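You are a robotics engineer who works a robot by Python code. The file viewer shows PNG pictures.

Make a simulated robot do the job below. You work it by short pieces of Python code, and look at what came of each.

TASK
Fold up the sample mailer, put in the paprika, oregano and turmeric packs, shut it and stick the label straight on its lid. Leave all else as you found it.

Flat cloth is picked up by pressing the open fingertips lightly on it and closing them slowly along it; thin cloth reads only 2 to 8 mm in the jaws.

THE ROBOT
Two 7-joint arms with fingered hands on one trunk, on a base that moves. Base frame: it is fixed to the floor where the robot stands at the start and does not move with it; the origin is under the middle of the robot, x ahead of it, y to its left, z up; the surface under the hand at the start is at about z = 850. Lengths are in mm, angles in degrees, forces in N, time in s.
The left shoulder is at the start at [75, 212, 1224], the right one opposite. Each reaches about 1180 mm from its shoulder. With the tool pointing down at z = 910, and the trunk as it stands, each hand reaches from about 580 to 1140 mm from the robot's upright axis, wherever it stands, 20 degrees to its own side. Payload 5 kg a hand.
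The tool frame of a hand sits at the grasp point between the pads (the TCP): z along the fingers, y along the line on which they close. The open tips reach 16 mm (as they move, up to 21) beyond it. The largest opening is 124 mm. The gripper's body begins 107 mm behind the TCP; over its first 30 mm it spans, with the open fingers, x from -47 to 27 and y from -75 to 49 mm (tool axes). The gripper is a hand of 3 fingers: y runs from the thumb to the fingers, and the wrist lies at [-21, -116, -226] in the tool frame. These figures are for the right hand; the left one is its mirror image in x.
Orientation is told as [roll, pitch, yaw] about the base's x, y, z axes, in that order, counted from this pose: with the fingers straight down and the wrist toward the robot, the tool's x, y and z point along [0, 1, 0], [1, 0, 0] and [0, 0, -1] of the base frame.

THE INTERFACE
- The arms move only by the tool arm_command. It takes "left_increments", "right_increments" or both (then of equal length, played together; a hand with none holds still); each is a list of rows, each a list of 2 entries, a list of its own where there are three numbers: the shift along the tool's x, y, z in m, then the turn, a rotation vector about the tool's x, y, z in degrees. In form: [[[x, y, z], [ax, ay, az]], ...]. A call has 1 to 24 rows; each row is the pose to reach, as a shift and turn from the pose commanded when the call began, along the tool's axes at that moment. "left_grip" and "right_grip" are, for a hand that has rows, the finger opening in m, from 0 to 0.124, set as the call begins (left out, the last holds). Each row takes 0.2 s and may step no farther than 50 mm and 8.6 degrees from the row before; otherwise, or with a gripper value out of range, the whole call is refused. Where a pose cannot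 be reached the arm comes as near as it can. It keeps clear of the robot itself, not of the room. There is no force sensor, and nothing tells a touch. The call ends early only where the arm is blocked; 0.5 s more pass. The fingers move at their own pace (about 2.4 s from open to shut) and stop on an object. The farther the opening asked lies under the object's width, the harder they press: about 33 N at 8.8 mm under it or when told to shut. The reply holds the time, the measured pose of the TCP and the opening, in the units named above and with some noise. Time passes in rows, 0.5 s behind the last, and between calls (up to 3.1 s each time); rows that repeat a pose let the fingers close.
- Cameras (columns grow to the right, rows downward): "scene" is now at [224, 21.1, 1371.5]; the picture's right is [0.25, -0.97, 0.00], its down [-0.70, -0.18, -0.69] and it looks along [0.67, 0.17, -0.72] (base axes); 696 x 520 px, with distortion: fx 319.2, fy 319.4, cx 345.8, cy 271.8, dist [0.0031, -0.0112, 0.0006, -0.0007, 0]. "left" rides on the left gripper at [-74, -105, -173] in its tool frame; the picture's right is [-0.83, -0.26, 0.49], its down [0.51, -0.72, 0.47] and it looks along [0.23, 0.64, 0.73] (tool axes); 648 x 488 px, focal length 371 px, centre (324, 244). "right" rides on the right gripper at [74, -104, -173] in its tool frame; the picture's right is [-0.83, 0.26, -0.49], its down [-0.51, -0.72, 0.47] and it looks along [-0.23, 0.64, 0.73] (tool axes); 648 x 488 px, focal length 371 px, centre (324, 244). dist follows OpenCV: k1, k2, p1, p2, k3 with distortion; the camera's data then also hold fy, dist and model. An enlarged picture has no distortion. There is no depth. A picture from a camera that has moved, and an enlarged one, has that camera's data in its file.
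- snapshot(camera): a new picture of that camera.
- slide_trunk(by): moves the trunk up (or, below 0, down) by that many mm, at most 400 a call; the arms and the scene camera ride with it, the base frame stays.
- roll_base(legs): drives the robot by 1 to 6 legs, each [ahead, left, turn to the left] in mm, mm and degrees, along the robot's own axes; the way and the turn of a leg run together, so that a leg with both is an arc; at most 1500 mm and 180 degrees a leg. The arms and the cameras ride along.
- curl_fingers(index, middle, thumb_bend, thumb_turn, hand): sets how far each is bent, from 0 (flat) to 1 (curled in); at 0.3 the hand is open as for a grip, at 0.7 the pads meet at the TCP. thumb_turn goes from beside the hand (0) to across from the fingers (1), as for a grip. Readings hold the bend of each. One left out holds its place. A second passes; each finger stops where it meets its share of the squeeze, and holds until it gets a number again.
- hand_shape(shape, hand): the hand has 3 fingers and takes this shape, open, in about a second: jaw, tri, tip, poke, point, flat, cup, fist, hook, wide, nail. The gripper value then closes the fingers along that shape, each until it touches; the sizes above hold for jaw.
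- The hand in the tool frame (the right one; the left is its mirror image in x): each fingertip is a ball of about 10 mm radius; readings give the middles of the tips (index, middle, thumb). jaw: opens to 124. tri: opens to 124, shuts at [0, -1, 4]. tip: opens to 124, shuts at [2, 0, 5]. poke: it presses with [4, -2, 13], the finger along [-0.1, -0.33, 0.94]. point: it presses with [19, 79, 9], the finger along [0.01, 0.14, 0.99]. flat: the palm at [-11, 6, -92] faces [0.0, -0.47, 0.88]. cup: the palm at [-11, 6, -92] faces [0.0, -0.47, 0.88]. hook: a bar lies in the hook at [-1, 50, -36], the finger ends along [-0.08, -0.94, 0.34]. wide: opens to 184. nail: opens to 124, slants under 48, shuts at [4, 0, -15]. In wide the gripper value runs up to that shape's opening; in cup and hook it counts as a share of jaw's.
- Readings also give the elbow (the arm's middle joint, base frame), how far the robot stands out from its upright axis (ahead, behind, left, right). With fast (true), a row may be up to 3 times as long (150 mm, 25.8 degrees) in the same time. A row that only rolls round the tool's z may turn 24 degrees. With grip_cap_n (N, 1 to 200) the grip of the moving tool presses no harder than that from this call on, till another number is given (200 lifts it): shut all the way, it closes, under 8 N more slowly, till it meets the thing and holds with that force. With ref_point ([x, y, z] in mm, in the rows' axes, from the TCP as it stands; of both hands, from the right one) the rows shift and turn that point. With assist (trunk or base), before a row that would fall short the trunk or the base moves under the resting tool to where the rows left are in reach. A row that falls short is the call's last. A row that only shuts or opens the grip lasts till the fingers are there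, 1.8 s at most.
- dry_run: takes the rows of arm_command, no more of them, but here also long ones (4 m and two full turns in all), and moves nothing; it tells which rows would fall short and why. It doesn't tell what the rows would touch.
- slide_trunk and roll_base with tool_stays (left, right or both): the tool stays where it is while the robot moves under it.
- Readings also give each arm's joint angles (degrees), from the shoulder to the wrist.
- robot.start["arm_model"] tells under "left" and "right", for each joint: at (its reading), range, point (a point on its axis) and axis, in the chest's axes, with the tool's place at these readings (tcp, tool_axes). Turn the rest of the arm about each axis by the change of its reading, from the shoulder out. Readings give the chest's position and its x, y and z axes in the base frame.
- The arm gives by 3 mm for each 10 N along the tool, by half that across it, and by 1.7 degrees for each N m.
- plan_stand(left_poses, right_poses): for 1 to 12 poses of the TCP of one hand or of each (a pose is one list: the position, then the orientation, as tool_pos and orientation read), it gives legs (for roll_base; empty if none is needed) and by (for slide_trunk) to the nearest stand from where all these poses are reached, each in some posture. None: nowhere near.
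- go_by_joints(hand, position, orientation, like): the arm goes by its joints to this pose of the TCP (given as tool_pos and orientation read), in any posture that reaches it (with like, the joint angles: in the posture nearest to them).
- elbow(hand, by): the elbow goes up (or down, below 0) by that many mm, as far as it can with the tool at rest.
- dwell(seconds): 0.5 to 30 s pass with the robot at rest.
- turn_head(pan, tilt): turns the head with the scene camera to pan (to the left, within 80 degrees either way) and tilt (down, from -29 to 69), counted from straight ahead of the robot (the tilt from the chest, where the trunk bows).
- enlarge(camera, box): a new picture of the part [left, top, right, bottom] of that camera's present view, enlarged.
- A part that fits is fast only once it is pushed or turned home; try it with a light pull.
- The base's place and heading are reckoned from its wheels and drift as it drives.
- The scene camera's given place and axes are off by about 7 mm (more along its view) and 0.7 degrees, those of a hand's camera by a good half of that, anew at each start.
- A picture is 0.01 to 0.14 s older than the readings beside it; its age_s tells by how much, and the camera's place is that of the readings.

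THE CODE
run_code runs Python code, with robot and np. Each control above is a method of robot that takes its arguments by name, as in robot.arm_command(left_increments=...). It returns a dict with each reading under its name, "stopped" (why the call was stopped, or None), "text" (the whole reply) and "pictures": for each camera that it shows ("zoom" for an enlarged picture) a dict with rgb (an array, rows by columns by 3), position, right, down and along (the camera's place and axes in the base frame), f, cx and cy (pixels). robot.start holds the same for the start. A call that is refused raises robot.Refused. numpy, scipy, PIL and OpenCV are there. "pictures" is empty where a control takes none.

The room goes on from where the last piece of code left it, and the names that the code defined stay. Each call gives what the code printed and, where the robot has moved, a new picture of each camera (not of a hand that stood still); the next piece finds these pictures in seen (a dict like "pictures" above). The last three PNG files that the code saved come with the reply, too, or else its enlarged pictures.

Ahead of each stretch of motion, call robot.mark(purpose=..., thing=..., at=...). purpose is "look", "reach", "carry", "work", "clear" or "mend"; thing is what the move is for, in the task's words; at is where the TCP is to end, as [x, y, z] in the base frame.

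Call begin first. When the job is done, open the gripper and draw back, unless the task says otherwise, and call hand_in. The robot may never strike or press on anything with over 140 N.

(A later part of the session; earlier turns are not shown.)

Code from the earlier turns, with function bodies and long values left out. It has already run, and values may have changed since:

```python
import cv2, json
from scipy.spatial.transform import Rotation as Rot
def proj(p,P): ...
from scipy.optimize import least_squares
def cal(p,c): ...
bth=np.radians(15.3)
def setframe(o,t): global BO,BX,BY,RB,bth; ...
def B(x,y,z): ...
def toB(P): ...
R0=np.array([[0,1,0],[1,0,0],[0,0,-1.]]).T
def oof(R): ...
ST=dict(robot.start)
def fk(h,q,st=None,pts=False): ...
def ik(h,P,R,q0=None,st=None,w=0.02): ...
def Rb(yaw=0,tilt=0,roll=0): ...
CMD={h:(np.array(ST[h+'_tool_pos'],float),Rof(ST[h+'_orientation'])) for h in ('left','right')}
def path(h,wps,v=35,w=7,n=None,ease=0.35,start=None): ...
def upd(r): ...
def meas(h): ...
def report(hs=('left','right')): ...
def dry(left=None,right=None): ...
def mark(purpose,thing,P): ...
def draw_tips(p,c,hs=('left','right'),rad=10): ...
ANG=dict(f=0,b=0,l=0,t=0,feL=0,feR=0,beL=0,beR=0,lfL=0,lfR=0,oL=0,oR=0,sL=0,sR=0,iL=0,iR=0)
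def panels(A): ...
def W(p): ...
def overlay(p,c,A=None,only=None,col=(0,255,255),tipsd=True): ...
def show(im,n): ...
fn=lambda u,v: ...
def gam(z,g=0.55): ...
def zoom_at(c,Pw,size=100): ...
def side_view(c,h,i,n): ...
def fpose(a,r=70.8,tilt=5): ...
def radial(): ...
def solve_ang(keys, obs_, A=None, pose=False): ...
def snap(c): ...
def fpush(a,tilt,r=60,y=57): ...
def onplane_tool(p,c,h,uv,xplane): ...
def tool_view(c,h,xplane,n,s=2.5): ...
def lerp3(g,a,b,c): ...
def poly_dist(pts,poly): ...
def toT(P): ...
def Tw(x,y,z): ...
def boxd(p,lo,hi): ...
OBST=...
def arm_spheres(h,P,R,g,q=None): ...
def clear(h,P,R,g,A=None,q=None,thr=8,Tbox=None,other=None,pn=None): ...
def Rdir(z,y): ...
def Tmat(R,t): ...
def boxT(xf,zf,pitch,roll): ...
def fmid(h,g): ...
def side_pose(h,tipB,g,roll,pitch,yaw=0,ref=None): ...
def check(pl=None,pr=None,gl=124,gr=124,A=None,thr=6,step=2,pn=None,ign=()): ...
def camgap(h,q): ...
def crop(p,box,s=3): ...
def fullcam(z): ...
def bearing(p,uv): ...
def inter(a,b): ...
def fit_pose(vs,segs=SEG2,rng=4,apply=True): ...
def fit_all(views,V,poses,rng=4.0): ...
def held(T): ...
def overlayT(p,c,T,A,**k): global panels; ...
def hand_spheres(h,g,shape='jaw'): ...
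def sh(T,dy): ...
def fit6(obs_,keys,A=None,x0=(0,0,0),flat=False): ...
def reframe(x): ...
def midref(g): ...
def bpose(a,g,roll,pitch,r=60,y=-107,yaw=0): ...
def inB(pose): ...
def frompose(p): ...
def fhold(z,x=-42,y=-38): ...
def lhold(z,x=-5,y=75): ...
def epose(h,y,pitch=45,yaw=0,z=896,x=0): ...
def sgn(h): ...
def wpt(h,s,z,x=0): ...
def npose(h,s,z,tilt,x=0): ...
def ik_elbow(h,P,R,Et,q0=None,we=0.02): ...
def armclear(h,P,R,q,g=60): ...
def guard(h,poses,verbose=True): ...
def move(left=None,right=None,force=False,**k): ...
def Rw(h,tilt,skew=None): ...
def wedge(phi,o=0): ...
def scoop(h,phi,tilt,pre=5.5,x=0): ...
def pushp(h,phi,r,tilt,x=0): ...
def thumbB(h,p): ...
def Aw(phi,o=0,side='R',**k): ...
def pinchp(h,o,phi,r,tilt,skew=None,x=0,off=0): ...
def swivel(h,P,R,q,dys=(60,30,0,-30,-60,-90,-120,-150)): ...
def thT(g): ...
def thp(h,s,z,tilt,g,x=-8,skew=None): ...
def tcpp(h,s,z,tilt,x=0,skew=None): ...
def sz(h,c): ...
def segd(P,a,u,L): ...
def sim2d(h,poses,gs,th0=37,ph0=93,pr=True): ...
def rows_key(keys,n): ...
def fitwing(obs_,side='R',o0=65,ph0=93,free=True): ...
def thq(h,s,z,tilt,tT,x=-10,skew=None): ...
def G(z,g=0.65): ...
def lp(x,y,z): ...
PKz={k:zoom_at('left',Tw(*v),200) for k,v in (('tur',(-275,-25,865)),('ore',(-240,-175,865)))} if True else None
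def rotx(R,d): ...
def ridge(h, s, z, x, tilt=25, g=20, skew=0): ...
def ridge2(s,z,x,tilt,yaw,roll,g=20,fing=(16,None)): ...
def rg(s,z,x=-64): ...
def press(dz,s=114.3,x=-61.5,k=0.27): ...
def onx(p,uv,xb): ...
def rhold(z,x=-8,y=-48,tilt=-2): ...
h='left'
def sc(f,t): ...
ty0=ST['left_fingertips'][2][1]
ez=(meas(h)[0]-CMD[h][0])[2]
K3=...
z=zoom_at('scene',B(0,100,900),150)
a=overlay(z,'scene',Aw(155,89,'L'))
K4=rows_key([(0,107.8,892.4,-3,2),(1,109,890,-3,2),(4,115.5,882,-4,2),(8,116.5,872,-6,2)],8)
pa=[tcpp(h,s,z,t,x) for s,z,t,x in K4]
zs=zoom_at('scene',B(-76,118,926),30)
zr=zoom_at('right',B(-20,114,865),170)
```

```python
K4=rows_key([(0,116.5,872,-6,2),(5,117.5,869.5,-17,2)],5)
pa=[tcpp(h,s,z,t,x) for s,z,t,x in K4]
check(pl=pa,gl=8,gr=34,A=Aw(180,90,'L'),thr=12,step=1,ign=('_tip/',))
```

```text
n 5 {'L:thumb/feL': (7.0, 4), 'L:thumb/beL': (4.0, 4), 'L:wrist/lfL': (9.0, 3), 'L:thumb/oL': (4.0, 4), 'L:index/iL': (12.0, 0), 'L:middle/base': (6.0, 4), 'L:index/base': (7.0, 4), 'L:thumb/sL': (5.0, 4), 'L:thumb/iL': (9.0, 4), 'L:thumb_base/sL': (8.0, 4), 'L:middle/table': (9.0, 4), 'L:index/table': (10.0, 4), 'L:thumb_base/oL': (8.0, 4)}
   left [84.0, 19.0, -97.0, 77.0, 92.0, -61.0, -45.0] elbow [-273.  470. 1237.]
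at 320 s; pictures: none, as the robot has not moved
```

```python
K4=rows_key([(0,116.5,872,-6,2),(4,117,870.5,-15,2)],4)
pa=[tcpp(h,s,z,t,x) for s,z,t,x in K4]
r=move(left=pa)
zs=zoom_at('scene',B(-76,118,926),30); show(G(zs),'b')
zr=zoom_at('right',B(-30,114,855),100); show(G(zr,0.55),'a')
```

```text
left guard {} q_end [84.0, 20.0, -96.0, 77.0, 93.0, -60.0, -46.0]
left tcpB [  1.2 113.6 886.8] err [-0.8 -3.4 16.3] 0.5 grip 12.6 jaw tipsT [[-6.0, 6.7, 1.6], [15.3, 9.1, 2.3], [0.1, -16.0, 1.9]]
   tipsB [[-4.7, 107.6, 883.5], [16.6, 105.4, 882.4], [1.3, 129.6, 889.0]] q [85.2, 20.5, -95.6, 79.0, 93.6, -59.8, -44.8] elbowB [-272.  481. 1242.]
at 321 s; pictures: scene, left, b.png, a.png
```

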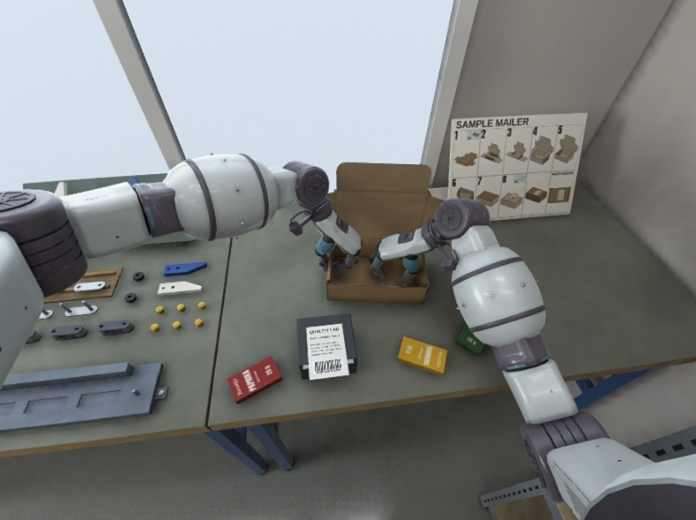

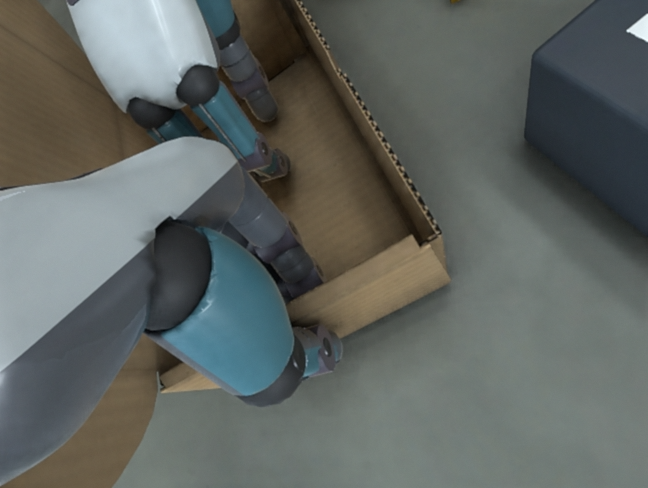

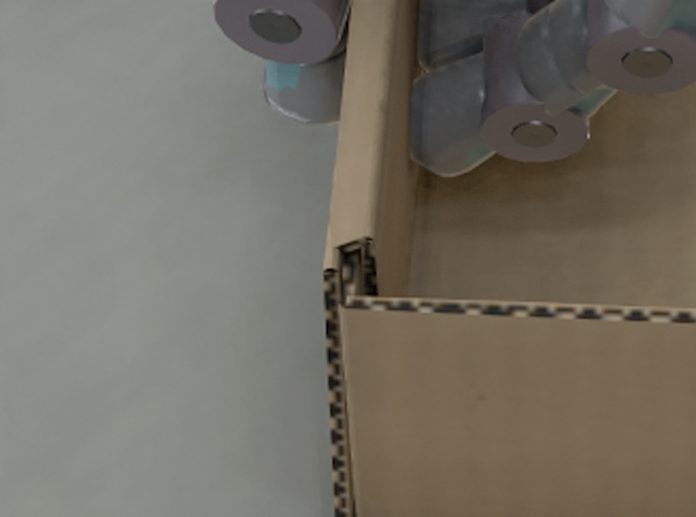

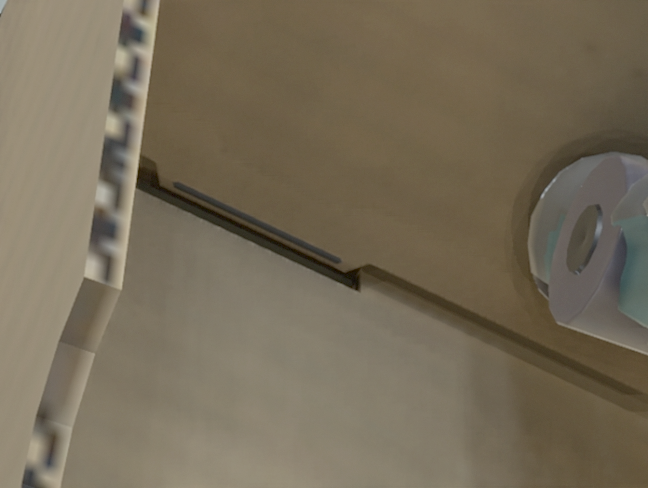

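```python
Pm,Rm=meas('left'); othL=arm_spheres('left',Pm,Rm,8,ST['left_joint angles'])
ANG.update(oL=90,sL=72,iL=108)
def ridge3(s,z,x,tilt,yaw,roll,g=34):
    R=RB@Rot.from_euler('y',roll,degrees=True).as_matrix()@RB.T@Rb(yaw,tilt)
    return (B(x,s,z)-R@np.array([-16.2,g/2+10,4.9]),R)
res=[]
for yaw in (40,54,66,78):
  for tilt in (12,20,28):
    for roll in (0,-6,-12):
      for x in (-52,-60):
        P_,R_=ridge3(114.5,939,x,tilt,yaw,roll)
        q,e,er=ik('right',P_,R_,ST['right_joint angles'])
        c=clear('right',P_,R_,34,q=q,thr=60,other=othL)
        mo=min([v for k,v in c.items() if 'OTHER' in k]+[40])+10
        mf=min([v for k,v in c.items() if k.split('/')[1] in('f',) ]+[40])
        mi=min([v for k,v in c.items() if k.split('/')[0] in('index_tip','thumb_tip','thumb') and k.split('/')[1] in ('oL','sL','iL','feL')]+[40])
        ob=min([v for k,v in c.items() if k.split('/')[1] in OBST]+[60])
        res.append((mo,mf,mi,ob,yaw,tilt,roll,x,q.round(0).tolist(),round(e,1)))
res.sort(key=lambda r:-min(r[0],20)-2*min(r[1],4)-2*min(r[2],3)-min(r[3],25)*0.3)
for r_ in res[:16]: print(r_)
```

```text
(22.0, 8.0, 4.0, 27.0, 40, 12, -12, -60, [8.0, -3.0, -8.0, 126.0, 14.0, -68.0, -26.0], np.float64(0.0))
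(22.0, 8.0, 5.0, 25.0, 40, 20, -6, -60, [7.0, -4.0, -5.0, 125.0, 21.0, -65.0, -28.0], np.float64(0.0))
(23.0, 5.0, 3.0, 32.0, 54, 28, 0, -60, [10.0, 4.0, -2.0, 121.0, 44.0, -67.0, -37.0], np.float64(0.0))
(22.0, 9.0, 6.0, 23.0, 40, 28, 0, -60, [5.0, -4.0, -3.0, 125.0, 26.0, -62.0, -30.0], np.float64(0.0))
(19.0, 4.0, 4.0, 25.0, 40, 20, -12, -52, [5.0, -5.0, -4.0, 125.0, 22.0, -58.0, -35.0], np.float64(0.0))
(19.0, 5.0, 3.0, 37.0, 54, 20, 0, -60, [14.0, 6.0, -5.0, 121.0, 38.0, -75.0, -30.0], np.float64(0.0))
(20.0, 4.0, 5.0, 21.0, 40, 28, -6, -52, [4.0, -5.0, -2.0, 124.0, 29.0, -56.0, -37.0], np.float64(0.0))
(27.0, 8.0, 4.0, 20.0, 40, 20, -12, -60, [4.0, -5.0, -5.0, 125.0, 22.0, -58.0, -35.0], np.float64(0.0))
(28.0, 8.0, 5.0, 17.0, 40, 28, -6, -60, [3.0, -5.0, -2.0, 124.0, 29.0, -56.0, -37.0], np.float64(0.0))
(17.0, 8.0, 5.0, 31.0, 40, 12, -6, -60, [11.0, -1.0, -9.0, 125.0, 15.0, -75.0, -21.0], np.float64(0.0))
(17.0, 9.0, 6.0, 30.0, 40, 20, 0, -60, [10.0, -2.0, -6.0, 125.0, 21.0, -72.0, -23.0], np.float64(0.0))
(16.0, 5.0, 3.0, 42.0, 54, 12, 0, -60, [18.0, 7.0, -8.0, 121.0, 33.0, -83.0, -24.0], np.float64(0.0))
(20.0, 4.0, 1.0, 38.0, 54, 12, -6, -60, [15.0, 7.0, -8.0, 122.0, 31.0, -77.0, -29.0], np.float64(0.0))
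(24.0, 4.0, 1.0, 33.0, 54, 20, -6, -60, [11.0, 5.0, -5.0, 122.0, 37.0, -69.0, -35.0], np.float64(0.0))
(29.0, 4.0, 1.0, 29.0, 54, 28, -6, -60, [7.0, 4.0, -2.0, 121.0, 45.0, -61.0, -43.0], np.float64(0.0))
(33.0, 8.0, 4.0, 9.0, 40, 28, -12, -60, [0.0, -5.0, -2.0, 124.0, 32.0, -49.0, -44.0], np.float64(0.0))
at 321 s; pictures: none, as the robot has not moved
```

```python
RG3=dict(tilt=18,yaw=50,roll=-3,g=34)
def rg3(s,z,x=-61): return ridge3(s,z,x,**RG3)
wr=[rhold(890,-10,-44),rhold(945,-20,-30),(B(-70,35,965),Rb(60,10)),rg3(100,965,-70),rg3(114.5,951)]
pr=path('right',wr,v=26)
check(pr=pr,gl=8,gr=34,thr=14,step=1)
print(guard('right',pr+[rg3(114.5,925)]))
dry(right=pr+[rg3(114.5,940),rg3(114.5,925)])
```

```text
n 12 {'R:index_tip/table': (11.0, 0), 'R:middle_tip/table': (12.0, 0), 'R:thumb_tip/table': (13.0, 0), 'R:index_tip/base': (8.0, 0), 'R:middle_tip/base': (9.0, 0), 'R:thumb_tip/base': (10.0, 0), 'R:thumb_base/sR': (13.0, 0), 'R:thumb_base/iR': (13.0, 0), 'R:middle/OTHER': (-5.0, 6), 'R:index_tip/OTHER': (7.0, 5), 'R:middle_tip/OTHER': (-5.0, 6), 'R:index/OTHER': (6.0, 5), 'R:thumb_tip/f': (12.0, 11), 'R:index_tip/oL': (13.0, 11), 'R:middle_tip/oL': (11.0, 11), 'R:index_tip/sL': (14.0, 11), 'R:middle_tip/sL': (10.0, 11), 'R:index_tip/iL': (14.0, 11), 'R:middle_tip/iL': (9.0, 11)}
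   right [13.0, 7.0, -8.0, 124.0, 32.0, -73.0, -25.0] elbow [-554. -185.  892.]
right guard {} q_end [11.0, 7.0, -8.0, 122.0, 32.0, -70.0, -27.0]
{}
every row is in reach
right fingertips at the last pose, as now bent (base frame): [[649.0, 273.0, 926.0], [669.0, 259.0, 927.0], [627.0, 224.0, 908.0]]
at 321 s; pictures: scene
```

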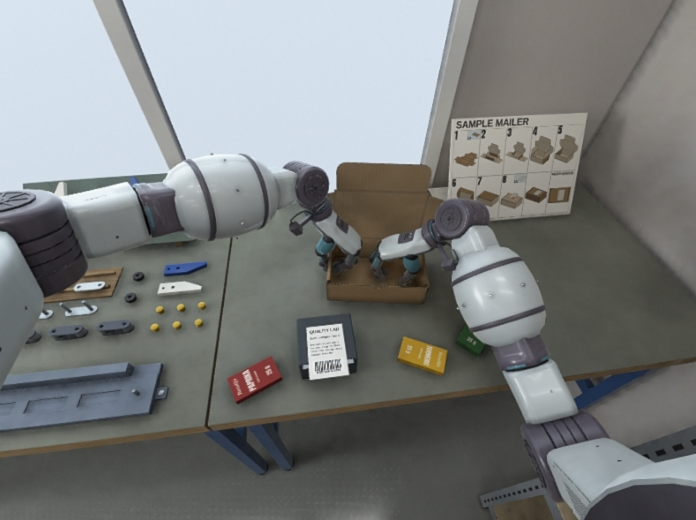

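```python
wr=[rhold(890,-10,-45),rhold(948,-24,-42),(B(-80,-5,968),Rb(62,8)),(B(-100,55,965),Rb(54,14)),rg3(104,962,-74),rg3(114.5,951)]
pr=path('right',wr,v=26)
check(pr=pr[1:],gl=8,gr=34,thr=12,step=1)
mark('reach','left side wall of the mailer',pr[-1][0])
r=move(right=pr); report(('left',))
zr=zoom_at('right',B(-62,115,935),200); show(overlay(gam(zr,0.7),'right',only=('sL','f','iL')),'a')
```

```text
n 12 {'R:thumb_tip/f': (12.0, 11), 'R:middle_tip/oL': (11.0, 11), 'R:middle_tip/sL': (10.0, 11), 'R:middle_tip/iL': (9.0, 11), 'R:middle/OTHER': (10.0, 11)}
   right [13.0, 7.0, -8.0, 124.0, 32.0, -73.0, -25.0] elbow [-554. -185.  892.]
right guard {} q_end [13.0, 7.0, -8.0, 124.0, 32.0, -73.0, -25.0]
right tcpB [-93.1 103.5 947.7] err [-2.4 -0.6  1.9] 0.5 grip 34.5 jaw tipsT [[8.9, 28.0, 5.0], [-16.4, 26.9, 4.9], [-0.1, -27.3, 4.0]]
   tipsB [[-82.1, 130.8, 952.4], [-63.3, 113.7, 953.0], [-108.2, 84.5, 934.5]] q [13.8, 13.3, -11.6, 124.4, 33.4, -68.9, -19.0] elbowB [-536. -235.  902.]
left tcpB [  1.5 113.6 886.6] err [-0.5 -3.4 16.1] 0.5 grip 12.6 jaw tipsT [[-6.0, 6.7, 1.6], [15.3, 9.1, 2.3], [0.1, -16.0, 1.9]]
   tipsB [[-4.5, 107.5, 883.3], [16.9, 105.4, 882.2], [1.6, 129.6, 888.8]] q [85.2, 20.6, -95.6, 79.1, 93.5, -59.8, -44.7] elbowB [-272.  481. 1242.]
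at 325 s; pictures: scene, right, a.png
```

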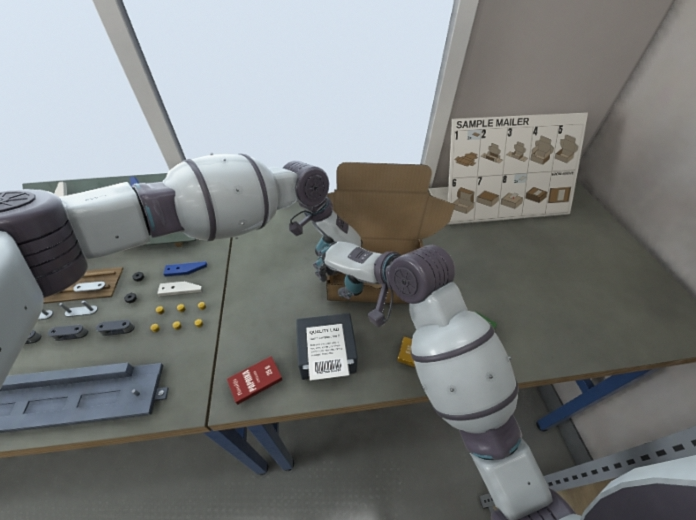

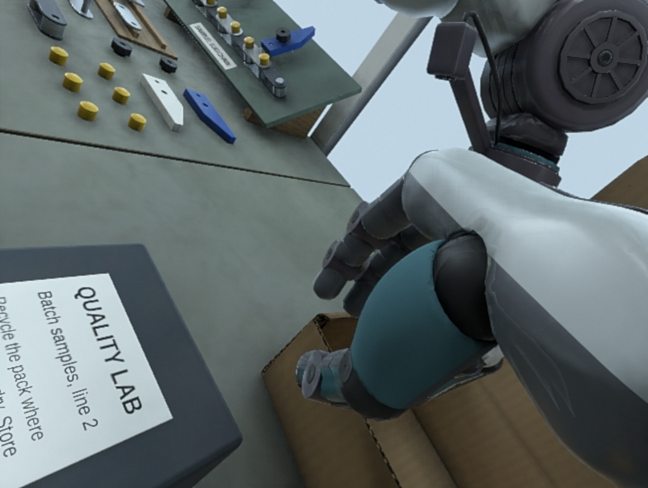

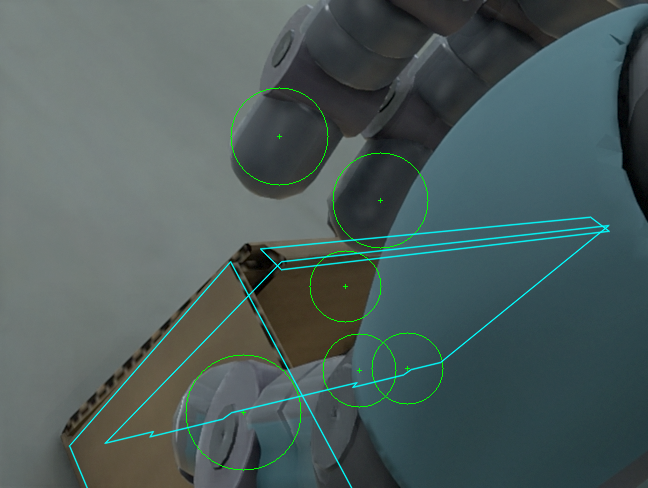

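```python
def press3(dz,s=116.0,x=-59,k=0.3): return rg3(s-0.77*k*max(dz,0),940.5-dz,x-0.64*k*max(dz,0))
pa=[press3(-5),press3(0),press3(5),press3(10),press3(14,k=0.35),press3(17,k=0.38)]
mark('work','left side wall of the mailer',pa[-1][0])
r=move(right=pa); report(('left',))
zr=zoom_at('right',B(-70,117,930),80); show(G(zr),'a')
```

```text
right guard {} q_end [12.0, 13.0, -12.0, 122.0, 33.0, -66.0, -21.0]
right tcpB [-94.2 101.4 933.1] err [-1.4  0.8 14.8] 2.8 grip 36.4 jaw tipsT [[8.9, 28.0, 5.0], [-17.1, 30.9, 4.9], [-0.1, -27.3, 4.0]]
   tipsB [[-83.4, 128.6, 938.8], [-61.9, 114.0, 941.4], [-108.7, 82.7, 918.9]] q [11.5, 13.9, -11.5, 123.6, 34.1, -63.8, -21.3] elbowB [-558. -242.  901.]
left tcpB [  2.2 113.4 883.8] err [ 0.2 -3.6 13.3] 0.6 grip 12.1 jaw tipsT [[-5.9, 8.2, 2.2], [15.3, 9.1, 2.3], [0.1, -16.0, 1.9]]
   tipsB [[-3.6, 106.0, 879.6], [17.6, 105.2, 879.4], [2.3, 129.4, 886.0]] q [85.0, 20.4, -95.6, 78.7, 93.5, -59.7, -44.9] elbowB [-271.  478. 1242.]
at 327 s; pictures: scene, right, a.png
```

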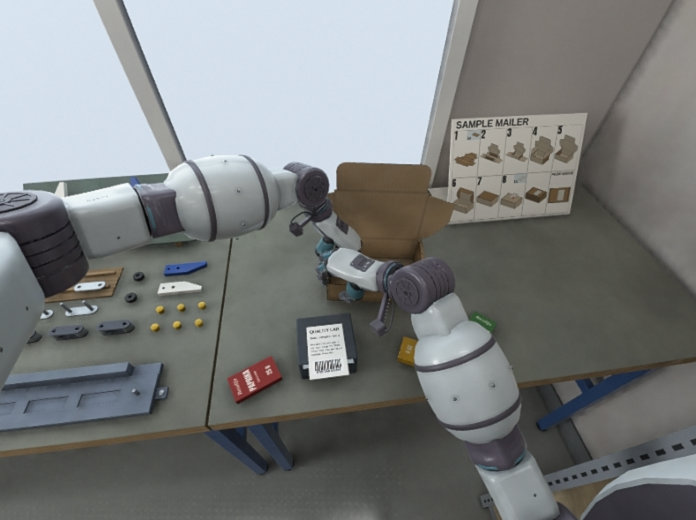

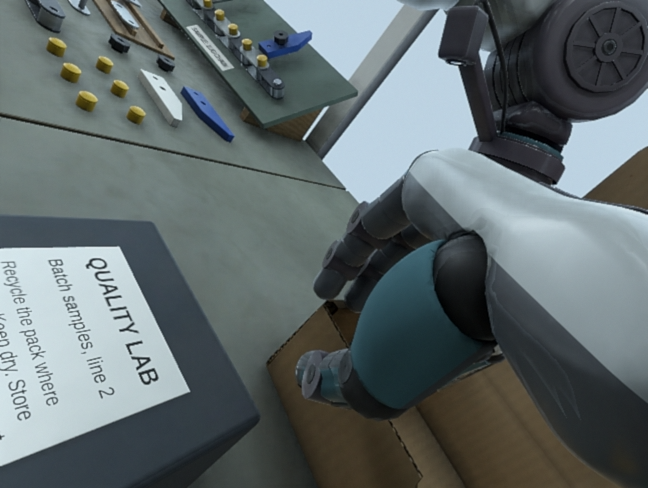

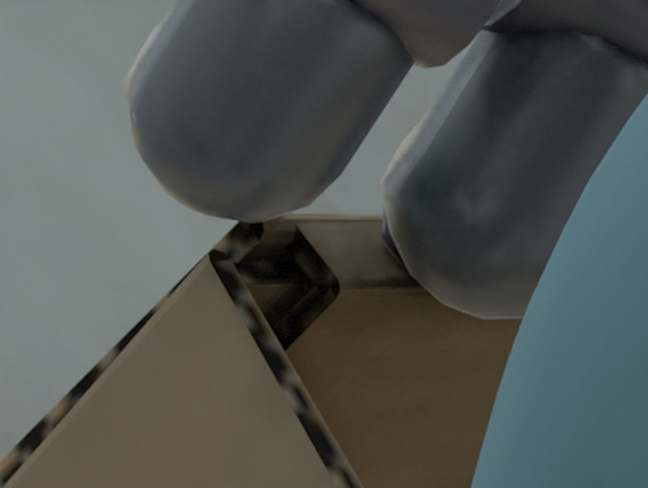

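```python
show(G(PKz['tur'],0.8),'a'); show(G(PKz['ore'],0.8),'b')
zp=zoom_at('scene',Tw(-285,355,862),80); show(G(zp,0.8),'c')
```

```text
at 327 s; pictures: a.png, b.png, c.png
```

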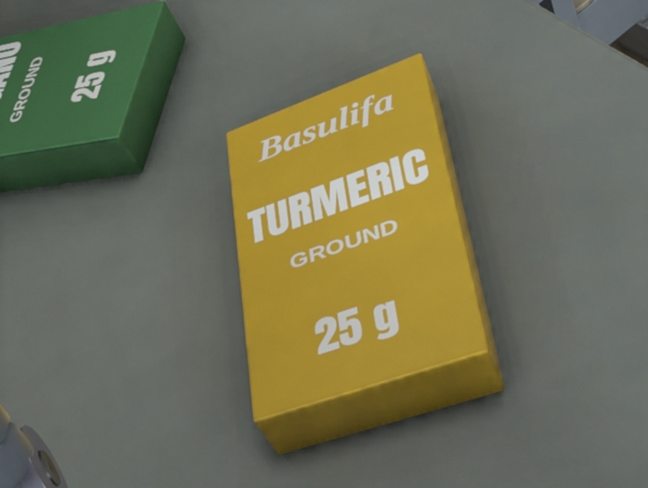

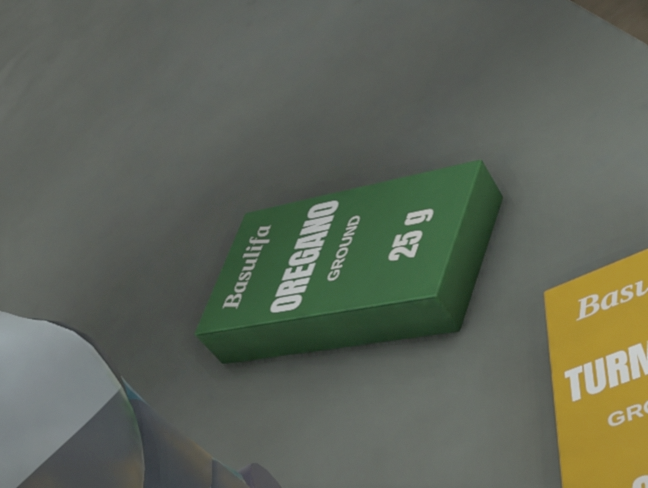

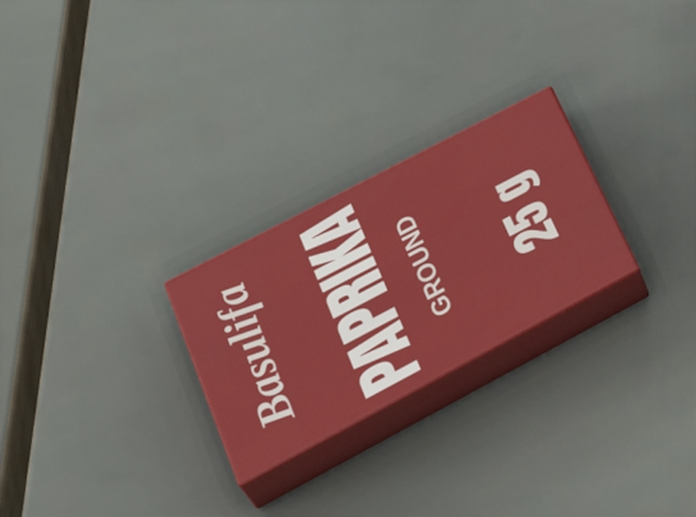

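```python
def packc(c,yaw,L,Wd,Hh):
    # corners: 0 top-left(text),1 top-right,2 bottom-right,3 bottom-left on top face; 4..7 same on the table; yaw = direction of the text's top in base frame
    u=np.array([np.cos(np.radians(yaw)),np.sin(np.radians(yaw)),0]); v=np.array([-u[1],u[0],0]); out=[]
    for z in (850+Hh,850):
        for a,b in ((1,1),(1,-1),(-1,-1),(-1,1)): out.append(np.array([c[0],c[1],z])+a*L/2*u+b*Wd/2*v)
    return np.array(out)
OB={'tur':[(PKz['tur'],'left',{0:(227,133),1:(420,54),2:(488,350),3:(254,422),6:(502,389),7:(278,454)})],
    'ore':[(PKz['ore'],'left',{0:(197,334),1:(246,212),2:(482,160),3:(437,295),4:(222,363),7:(459,331),6:(503,196)})],
    'pap':[(zp,'scene',{0:(238,484),1:(165,284),2:(552,87),3:(640,266),4:(259,508),7:(649,294)})]}
PK={}
for k,y0,c0 in (('tur',-100,Tw(-275,-25,0)),('ore',-30,Tw(-240,-175,0)),('pap',130,Tw(-285,355,0))):
    def f(x):
        C=packc(x[:2],x[2],*x[3:]); return np.concatenate([proj(cal(p,c),C[i])-uv for p,c,d in OB[k] for i,uv in d.items()])
    s=least_squares(f,[c0[0],c0[1],y0,95,55,20]); PK[k]=s.x
    print(k,s.x.round(1),'B',toB(np.array([*s.x[:2],850])).round(0),'yawB',round(s.x[2]-np.degrees(bth),1),'res',np.abs(s.fun).max().round(1))
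print('box',B(0,0,0),np.degrees(bth),toT(B(0,0,850)))
```

```text
tur [ 535.2   29.3 -101.9   99.5   55.7   16.2] B [-222.  -98.  850.] yawB -108.4 res 1.3
ore [611.  -98.4 -30.6  99.6  55.6  15.9] B [-162. -234.  850.] yawB -37.2 res 1.3
pap [427.4 381.  129.1  99.6  54.2  17.6] B [-289.  263.  850.] yawB 122.5 res 1.0
box [744.78571497 152.46359535   0.        ] 6.5722848078951435 [-45.52036434  37.63496516 850.        ]
at 327 s; pictures: none, as the robot has not moved
```

```python
def Ryaw(yawW,tilt=0): return Rot.from_euler('xyz',[0,-tilt,yawW],degrees=True).as_matrix()@R0
def best_ik(h,P_,R_,g=70):
    out=[]
    seeds=[ST[h+'_joint angles'],[40,40,-40,110,60,-70,0] if h=='left' else [25,25,0,110,50,-80,-40],[70,60,-70,120,90,-60,-60]]
    for s_ in seeds:
        q,e,er=ik(h,P_,R_,s_)
        if max(e,er)<1: 
            E=fk(h,q,pts=True)[2][3][0]; out.append((q.round(0).tolist(),toB(E).round(0).tolist(),armclear(h,P_,R_,q,g)))
    return out
for k in ('pap','ore','tur'):
    for hh in ('left','right'):
        for d in (0,90,180,270):
            yw=(PK[k][2]+d+180)%360-180; yb=yw-np.degrees(bth)
            if hh=='left' and not -175<yb<45: continue
            if hh=='right' and (not -45<yb<175 or k=='pap'): continue
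            o=best_ik(hh,np.array([*PK[k][:2],868]),Ryaw(yw,1.5))
            print(k,hh,'len' if d in(0,180) else 'wid','yawB',round(yb),o[:1] if o else None)
```

```text
pap left wid yawB -147 [([78.0, 47.0, -98.0, 110.0, 107.0, -77.0, -100.0], [-425.0, 649.0, 1229.0], {})]
pap left len yawB -57 [([61.0, 66.0, -87.0, 129.0, 55.0, -37.0, 1.0], [-586.0, 720.0, 1220.0], {})]
pap left wid yawB 33 [([35.0, 46.0, -68.0, 137.0, 1.0, -104.0, 93.0], [-586.0, 617.0, 1046.0], {})]
ore left len yawB -37 [([55.0, -2.0, -81.0, 96.0, 19.0, -73.0, 44.0], [-351.0, 283.0, 1029.0], {})]
ore left wid yawB -127 [([75.0, -8.0, -92.0, 68.0, 102.0, -65.0, -69.0], [-259.0, 245.0, 1164.0], {})]
ore right len yawB -37 [([3.0, -7.0, 18.0, 131.0, -20.0, -86.0, 22.0], [-659.0, -103.0, 889.0], {})]
ore right wid yawB 53 [([-4.0, 33.0, 16.0, 119.0, 62.0, -78.0, -38.0], [-639.0, -420.0, 975.0], {'upper/rack': 41.0, 'forearm/rack': -5.0})]
ore right len yawB 143 [([23.0, 46.0, -13.0, 99.0, 85.0, -114.0, -106.0], [-460.0, -457.0, 1043.0], {'forearm/rack': -65.0, 'upper/rack': -14.0})]
tur left len yawB -108 [([76.0, 14.0, -97.0, 99.0, 89.0, -50.0, -41.0], [-283.0, 430.0, 1169.0], {})]
tur left wid yawB -18 [([45.0, 11.0, -78.0, 115.0, 6.0, -88.0, 57.0], [-426.0, 379.0, 980.0], {'forearm/lefttable': 37.0, 'forearm/label': 58.0})]
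tur right wid yawB -18 [([-8.0, -13.0, 4.0, 138.0, -21.0, -81.0, 13.0], [-749.0, -59.0, 910.0], {})]
tur right len yawB 72 [([-1.0, 35.0, 0.0, 127.0, 61.0, -79.0, -39.0], [-619.0, -420.0, 974.0], {'forearm/rack': -7.0, 'upper/rack': 39.0})]
tur right wid yawB 162 [([30.0, 42.0, -32.0, 109.0, 85.0, -114.0, -103.0], [-419.0, -418.0, 1030.0], {'forearm/rack': -35.0, 'upper/rack': 14.0})]
at 327 s; pictures: none, as the robot has not moved
```

```python
def pgrasp(k,yawB,z=867.2,tilt=1.5,dx=0):
    yw=[a for a in (PK[k][2]+np.arange(-4,5)*90) if abs(a-np.degrees(bth)-yawB)<45][0]; R=Ryaw(yw,tilt)
    return (np.array([*PK[k][:2],z])+R[:,0]*dx,R)
LP=[pgrasp('ore',-127),pgrasp('tur',-108),(B(-8,-34,870),Rb(-90,1.5)),(B(-110,-170,990),Rb(-115,1.5))]
LS=[]
for (P_,R_),s_ in zip(LP,([75,-8,-92,68,102,-65,-69],[76,14,-97,99,89,-50,-41],[80,10,-90,80,95,-60,-55],[78,0,-90,75,100,-65,-65])):
    q,e,er=ik('left',P_,R_,s_); LS.append(arm_spheres('left',P_,R_,124,q))
oL_=tuple(np.concatenate([s[i] for s in LS]) for i in range(3))
res=[]
for x in (60,120,170):
  for y in (-220,-270,-320):
    for z in (1030,1100,1180):
      for pitch,yaw in ((35,0),(35,25),(55,20),(70,20)):
        P_,R_=epose('right',y*-1,pitch,yaw,z,x) if False else epose('right',y,pitch,yaw,z,x)
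        q,e,er=ik('right',P_,R_,[25,25,5,95,60,-80,-30])
        if max(e,er)>1: continue
        c=clear('right',P_,R_,46,q=q,thr=150,other=oL_)
        mo=min([v for k,v in c.items() if 'OTHER' in k]+[150]); mr=min([v for k,v in c.items() if 'rack' in k]+[150]); mb=min([v for k,v in c.items() if 'OTHER' not in k and 'rack' not in k]+[150])
        res.append((mo,mr,mb,x,y,z,pitch,yaw,q.round(0).tolist(),toB(fk('right',q,pts=True)[2][3][0]).round(0).tolist()))
res.sort(key=lambda r:-min(r[0],60)-min(r[1],100)-min(r[2],30))
for r_ in res[:14]: print(r_)
P_,R_=epose('right',-160,35,0,1000,120); print(toB(P_),(RB.T@R_).round(2).T)
```

```text
(70.0, 136.0, 88.0, 60, -220, 1180, 55, 20, [40.0, 18.0, 23.0, 115.0, 29.0, -104.0, 34.0], [-344.0, -256.0, 992.0])
(64.0, 126.0, 90.0, 60, -270, 1100, 35, 25, [29.0, 11.0, 37.0, 111.0, 42.0, -86.0, 31.0], [-426.0, -226.0, 936.0])
(76.0, 107.0, 92.0, 60, -270, 1100, 55, 20, [33.0, 18.0, 27.0, 112.0, 33.0, -95.0, 28.0], [-398.0, -273.0, 963.0])
(80.0, 133.0, 80.0, 60, -270, 1180, 35, 25, [36.0, 15.0, 35.0, 114.0, 41.0, -93.0, 37.0], [-380.0, -244.0, 965.0])
(62.0, 109.0, 85.0, 120, -270, 1100, 55, 20, [38.0, 20.0, 24.0, 102.0, 32.0, -91.0, 27.0], [-363.0, -279.0, 987.0])
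(60.0, 139.0, 84.0, 120, -270, 1180, 35, 25, [40.0, 16.0, 32.0, 105.0, 39.0, -89.0, 36.0], [-350.0, -250.0, 986.0])
(66.0, 110.0, 115.0, 120, -270, 1180, 55, 20, [44.0, 23.0, 22.0, 104.0, 33.0, -98.0, 31.0], [-323.0, -295.0, 1024.0])
(65.0, 112.0, 135.0, 120, -270, 1180, 70, 20, [48.0, 26.0, 13.0, 103.0, 23.0, -104.0, 28.0], [-304.0, -306.0, 1047.0])
(78.0, 106.0, 90.0, 120, -320, 1100, 35, 25, [34.0, 18.0, 35.0, 99.0, 45.0, -82.0, 29.0], [-391.0, -274.0, 967.0])
(81.0, 102.0, 98.0, 120, -320, 1180, 35, 25, [40.0, 21.0, 34.0, 101.0, 44.0, -88.0, 34.0], [-354.0, -289.0, 996.0])
(69.0, 107.0, 127.0, 170, -220, 1180, 35, 0, [48.0, 26.0, 19.0, 83.0, 62.0, -88.0, 22.0], [-302.0, -314.0, 1053.0])
(61.0, 125.0, 147.0, 170, -270, 1180, 70, 20, [52.0, 26.0, 10.0, 95.0, 22.0, -99.0, 27.0], [-280.0, -302.0, 1070.0])
(62.0, 107.0, 92.0, 170, -320, 1100, 35, 25, [38.0, 20.0, 31.0, 91.0, 44.0, -78.0, 28.0], [-360.0, -281.0, 989.0])
(68.0, 109.0, 111.0, 170, -320, 1180, 35, 25, [44.0, 22.0, 30.0, 94.0, 43.0, -84.0, 33.0], [-328.0, -293.0, 1019.0])
[ 120.         -163.27660818 1002.29430575] [[ 0.    0.57  0.82]
 [ 1.   -0.   -0.  ]
 [-0.    0.82 -0.57]]
at 327 s; pictures: none, as the robot has not moved
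```

```python
ANG.update(sL=78,iL=102)
PARK=epose('right',-270,40,15,1110,110)
wr=[rg3(112,955,-64),(B(-108,70,985),Rb(52,14)),(B(-90,-70,1030),Rb(45,18)),epose('right',-235,55,-12,1085,-10),PARK]
pr=path('right',wr,v=36,w=7)
P0,R0_=CMD['left']
HP=pgrasp('pap',-147,z=935)
wl=[(wpt('left',118,925,1),Rw('left',-8)),(wpt('left',122,962,0),Rw('left',-4)),(B(-90,235,985),Rb(-112,1)),(B(-230,270,975),Rb(-138,1.5)),HP]
st=(P0+np.array([0,0,12]),R0_)
pl=[(P0,R0_)]*2+[(P0+np.array([0,0,5]),R0_),st]+path('left',wl,v=30,w=7,start=st)
print(len(pl),len(pr))
check(pl=pl[2:],pr=pr[2:],gl=[40,80,80,80,80,80],gr=34,thr=12,step=1,ign=('/base','/table'))
guard('left',pl); guard('right',pr)
```

```text
22 21
n 20 {'L:wrist/lfL': (10.0, 0)}
   left [78.0, 49.0, -90.0, 114.0, 109.0, -83.0, -95.0] elbow [-436.  660. 1238.]
   right [33.0, 24.0, 26.0, 100.0, 51.0, -84.0, 29.0] elbow [-392. -313.  981.]
left guard {} q_end [78.0, 49.0, -90.0, 114.0, 109.0, -83.0, -95.0]
right guard {'rack': 21} q_end [34.0, 23.0, 27.0, 100.0, 51.0, -84.0, 29.0]
at 327 s; pictures: none, as the robot has not moved
```

```python
def rackprof(h,ps,q0=None):
    q=np.array(ST[h+'_joint angles'] if q0 is None else q0,float); out=[]
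    for P_,R_ in ps:
        q,e,er=ik(h,P_,R_,q); n,c,r=arm_spheres(h,P_,R_,60,q); m=np.isin(n,['forearm','upper']); lo,hi=OBST['rack']
        out.append((int((boxd(toT(c[m]),lo,hi)-r[m]).min()),int(q[5])))
    return out
wr=[rg3(112,955,-64),(B(-100,70,990),Rb(46,14)),(B(-40,-60,1060),Rb(22,24)),(B(25,-215,1110),Rb(14,32,22)),PARK]
pr=path('right',wr,v=36,w=7)
print(rackprof('right',pr))
check(pl=pl[2:],pr=pr[2:],gl=[40,80,80,80,80,80],gr=34,thr=20,step=1,ign=('/base','/table','L:'))
```

```text
[(161, -68), (160, -72), (156, -78), (152, -81), (149, -80), (148, -79), (148, -79), (148, -78), (142, -76), (127, -75), (113, -73), (99, -73), (82, -72), (73, -73), (74, -75), (77, -76), (80, -78), (82, -80), (83, -81), (84, -83), (85, -84), (87, -85)]
n 20 {'R:middle_tip/OTHER': (18.0, 0), 'R:middle/OTHER': (12.0, 0)}
   left [78.0, 49.0, -90.0, 114.0, 109.0, -83.0, -95.0] elbow [-436.  660. 1238.]
   right [35.0, 21.0, 28.0, 100.0, 49.0, -86.0, 27.0] elbow [-384. -296.  979.]
at 327 s; pictures: none, as the robot has not moved
```

```python
mark('reach','paprika pack',HP[0])
r=move(left=pl,right=pr,lg=82)
z=zoom_at('scene',B(0,0,890),170); show(overlay(z,'scene',tipsd=False),'a')
def drawpack(p,c,k,im=None,x=None):
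    im=np.ascontiguousarray(p['rgb']).astype(np.uint8).copy() if im is None else im; x=PK[k] if x is None else x
    uv=proj(cal(p,c),packc(x[:2],x[2],99.6,55.5,16.3))
    for idx in ([0,1,2,3],[4,5,6,7]): cv2.polylines(im,[np.round(uv[idx]*8).astype(np.int32)],True,(0,255,255),1,cv2.LINE_AA,3)
    return im
zl=zoom_at('left',np.array([*PK['pap'][:2],860]),300); show(drawpack(zl,'left','pap',draw_tips(gam(zl,0.8),'left')),'b')
```

```text
left guard {} q_end [78.0, 49.0, -90.0, 114.0, 109.0, -83.0, -95.0]
right guard {} q_end [35.0, 21.0, 28.0, 100.0, 49.0, -86.0, 27.0]
left tcpB [-290.1  262.8  935.6] err [-1.  -0.5  0.6] 0.2 grip 82.0 jaw tipsT [[-7.6, 49.8, 4.7], [16.8, 51.1, 4.8], [0.2, -52.0, 4.7]]
   tipsB [[-336.3, 242.3, 932.0], [-324.2, 221.1, 932.0], [-246.3, 290.5, 929.7]] q [77.9, 49.5, -89.5, 115.7, 108.1, -82.9, -94.8] elbowB [-435.  662. 1235.]
right tcpB [ 109.3 -274.1 1111.7] err [ 0.1 -1.1 -0.9] 0.5 grip 33.9 jaw tipsT [[8.9, 28.0, 5.0], [-16.2, 25.8, 5.5], [-0.1, -27.3, 4.0]]
   tipsB [[138.8, -272.1, 1115.3], [132.6, -286.6, 1095.6], [83.6, -264.1, 1109.2]] q [33.4, 22.5, 27.9, 100.5, 50.8, -85.0, 28.5] elbowB [-387. -304.  978.]
at 333 s; pictures: scene, right, left, a.png, b.png
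```

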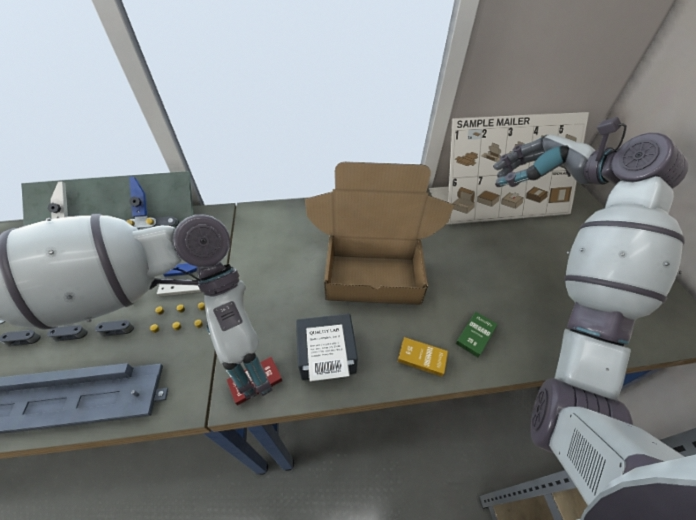

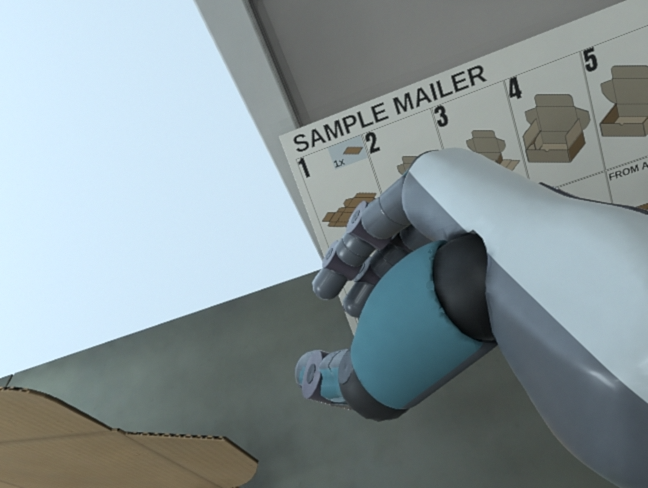

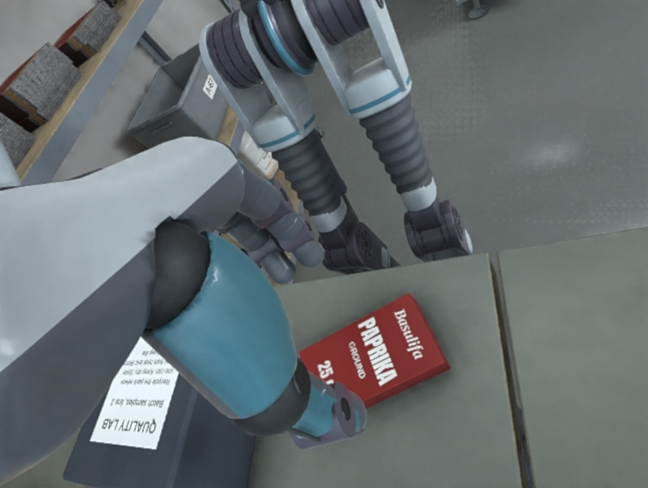

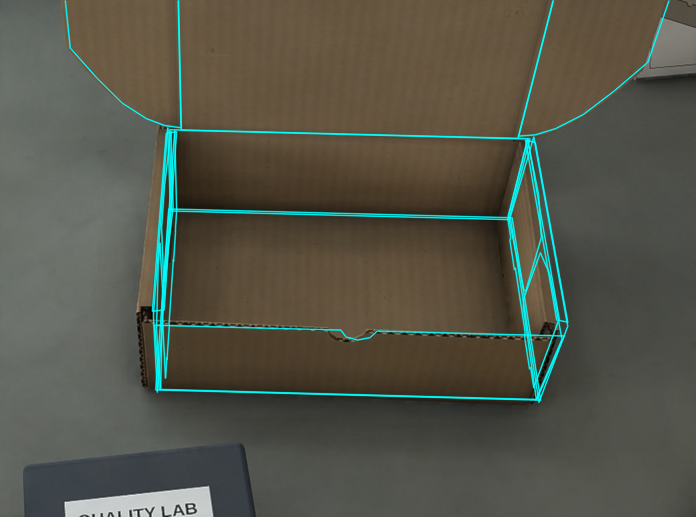

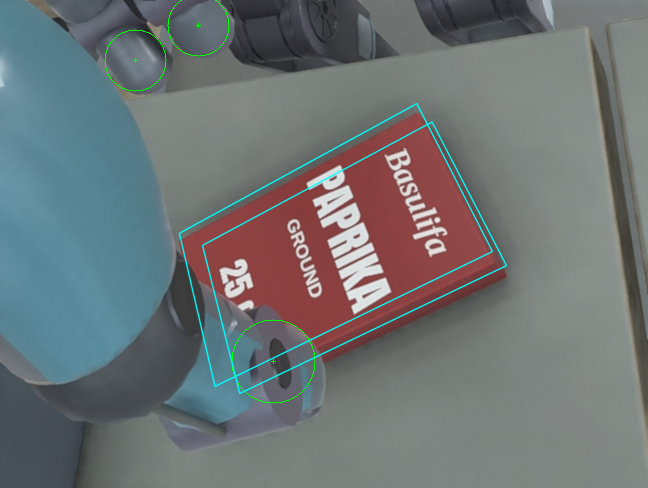

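```python
zb=z
z1=zoom_at('scene',B(-40,122,905),60); show(G(z1,0.6),'a')
z2=zoom_at('scene',B(-20,-110,890),70); show(G(z2,0.6),'b')
ob=[(zb,'scene','oL',0,(143,386)),(zb,'scene','oR',0,(532,401)),(zb,'scene','f',1,(555,336)),(zb,'scene','f',7,(145,321)),(zb,'scene','f',4,(348,339)),(zb,'scene','oL',1,(138,312)),(zb,'scene','oR',1,(559,327))]
T_,A_,x=fit6(ob,['f'],ANG,flat=True)
OB['pap'].append((zl,'left',{0:(503,266),1:(418,113),4:(507,277)}))
def fitpack(k,obs_):
    def f(x):
        C=packc(x[:2],x[2],99.6,55.5,16.3); return np.concatenate([proj(cal(p,c),C[i])-uv for p,c,d in obs_ for i,uv in d.items()])
    s=least_squares(f,PK[k][:3]); print(k,s.x.round(1),(s.x-PK[k][:3]).round(1),np.abs(s.fun).max().round(1)); return s.x
fitpack('pap',OB['pap'][1:])
```

```text
{'x': 1.1, 'y': 4.4, 'yaw': -0.8, 'z': -0.0, 'roll': 0.0, 'pitch': 0.0, 'f': 84.0} res [6.0, 3.0, 1.0, 0.0, 1.0, 6.0, 1.0]
pap [367.7 459.9 -50.1] [ -59.8   79.  -179.2] 5.1
at 333 s; pictures: a.png, b.png
```

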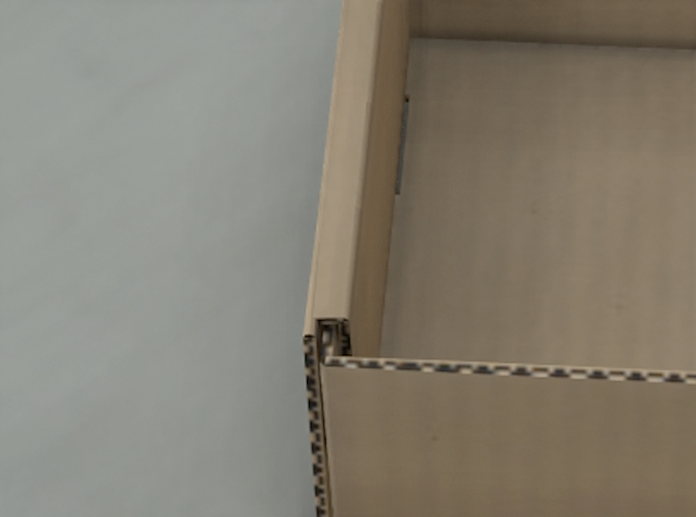

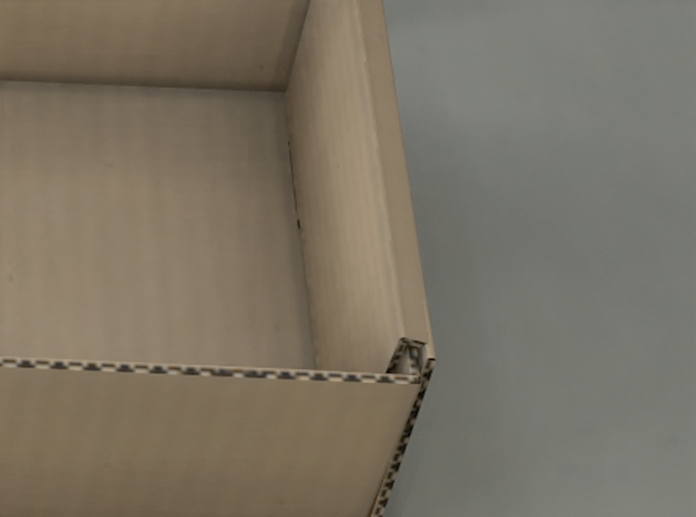

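```python
reframe(x[:3]); ANG.update(f=84,sL=86,iL=94,sR=76,iR=104,oR=90)
xp=fitpack('pap',[(zl,'left',{1:(503,266),0:(418,113),5:(507,277)})])
PK['pap'][:2]=xp[:2]
h='left'
GP=pgrasp('pap',-147,z=867.5,dx=-4)
def placep(x,y,z,yaw=-90): R=Rb(yaw,1.5); return (B(x,y,z)+R[:,0]*-4,R)
PP=placep(-8,46,870.5)
wl=[(GP[0]+np.array([0,0,55]),GP[1]),(B(-215,268,985),Rb(-132,1.5)),(B(-90,170,990),Rb(-104,1.5)),(B(-14,52,975),Rb(-90,1.5)),placep(-8,46,935),PP]
pl=path(h,wl,v=30,w=7,start=GP)
pd=path(h,[GP],v=14)
check(pl=pd,gl=82,gr=34,thr=15,step=1,ign=('paprika','/table'))
check(pl=pl,gl=[55]*8+[66],gr=34,thr=12,step=1,ign=('paprika','/table','/base'))
print(toB(GP[0]),len(pd),len(pl))
```

```text
pap [431.6 383.5 129.9] [4.1 2.6 0.8] 5.1
n 6 {}
   left [74.0, 48.0, -92.0, 110.0, 104.0, -80.0, -99.0] elbow [-446.  642. 1208.]
n 22 {'L:thumb/sL': (1.0, 21), 'L:thumb_tip/sL': (9.0, 19), 'L:thumb/iL': (2.0, 21), 'L:thumb_tip/iL': (6.0, 21), 'L:thumb/feL': (8.0, 21), 'L:thumb/oL': (7.0, 21), 'L:thumb_base/sL': (-2.0, 21), 'L:thumb_base/iL': (-2.0, 21), 'L:thumb_base/feL': (8.0, 21), 'L:thumb_tip/feL': (11.0, 21), 'L:thumb_base/oL': (3.0, 21), 'L:thumb_tip/oL': (11.0, 21)}
   left [78.0, 21.0, -89.0, 79.0, 101.0, -53.0, -54.0] elbow [-299.  472. 1187.]
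[-291.43593244  260.45363449  867.5       ] 6 22
at 333 s; pictures: none, as the robot has not moved
```

```python
mark('reach','paprika pack',GP[0])
r=move(left=path(h,[GP],v=14),lg=74,quiet=True)
r=move(left=[GP]*4,lg=49)
zl=zoom_at('left',GP[0],300); show(drawpack(zl,'left','pap',draw_tips(gam(zl,0.8),'left')),'b')
```

```text
left guard {} q_end [74.0, 48.0, -92.0, 110.0, 104.0, -80.0, -99.0]
left guard {} q_end [74.0, 48.0, -92.0, 111.0, 104.0, -80.0, -99.0]
left tcpB [-292.1  259.1  867.9] err [-0.7 -1.4  0.4] 0.1 grip 50.8 jaw tipsT [[-8.3, 34.6, 5.5], [16.0, 34.8, 4.9], [-0.2, -37.3, 4.0]]
   tipsB [[-325.7, 246.9, 863.2], [-312.5, 226.5, 863.9], [-261.2, 279.7, 863.0]] q [73.9, 48.1, -91.9, 110.7, 104.2, -80.0, -99.3] elbowB [-448.  644. 1207.]
at 337 s; pictures: scene, left, b.png
```

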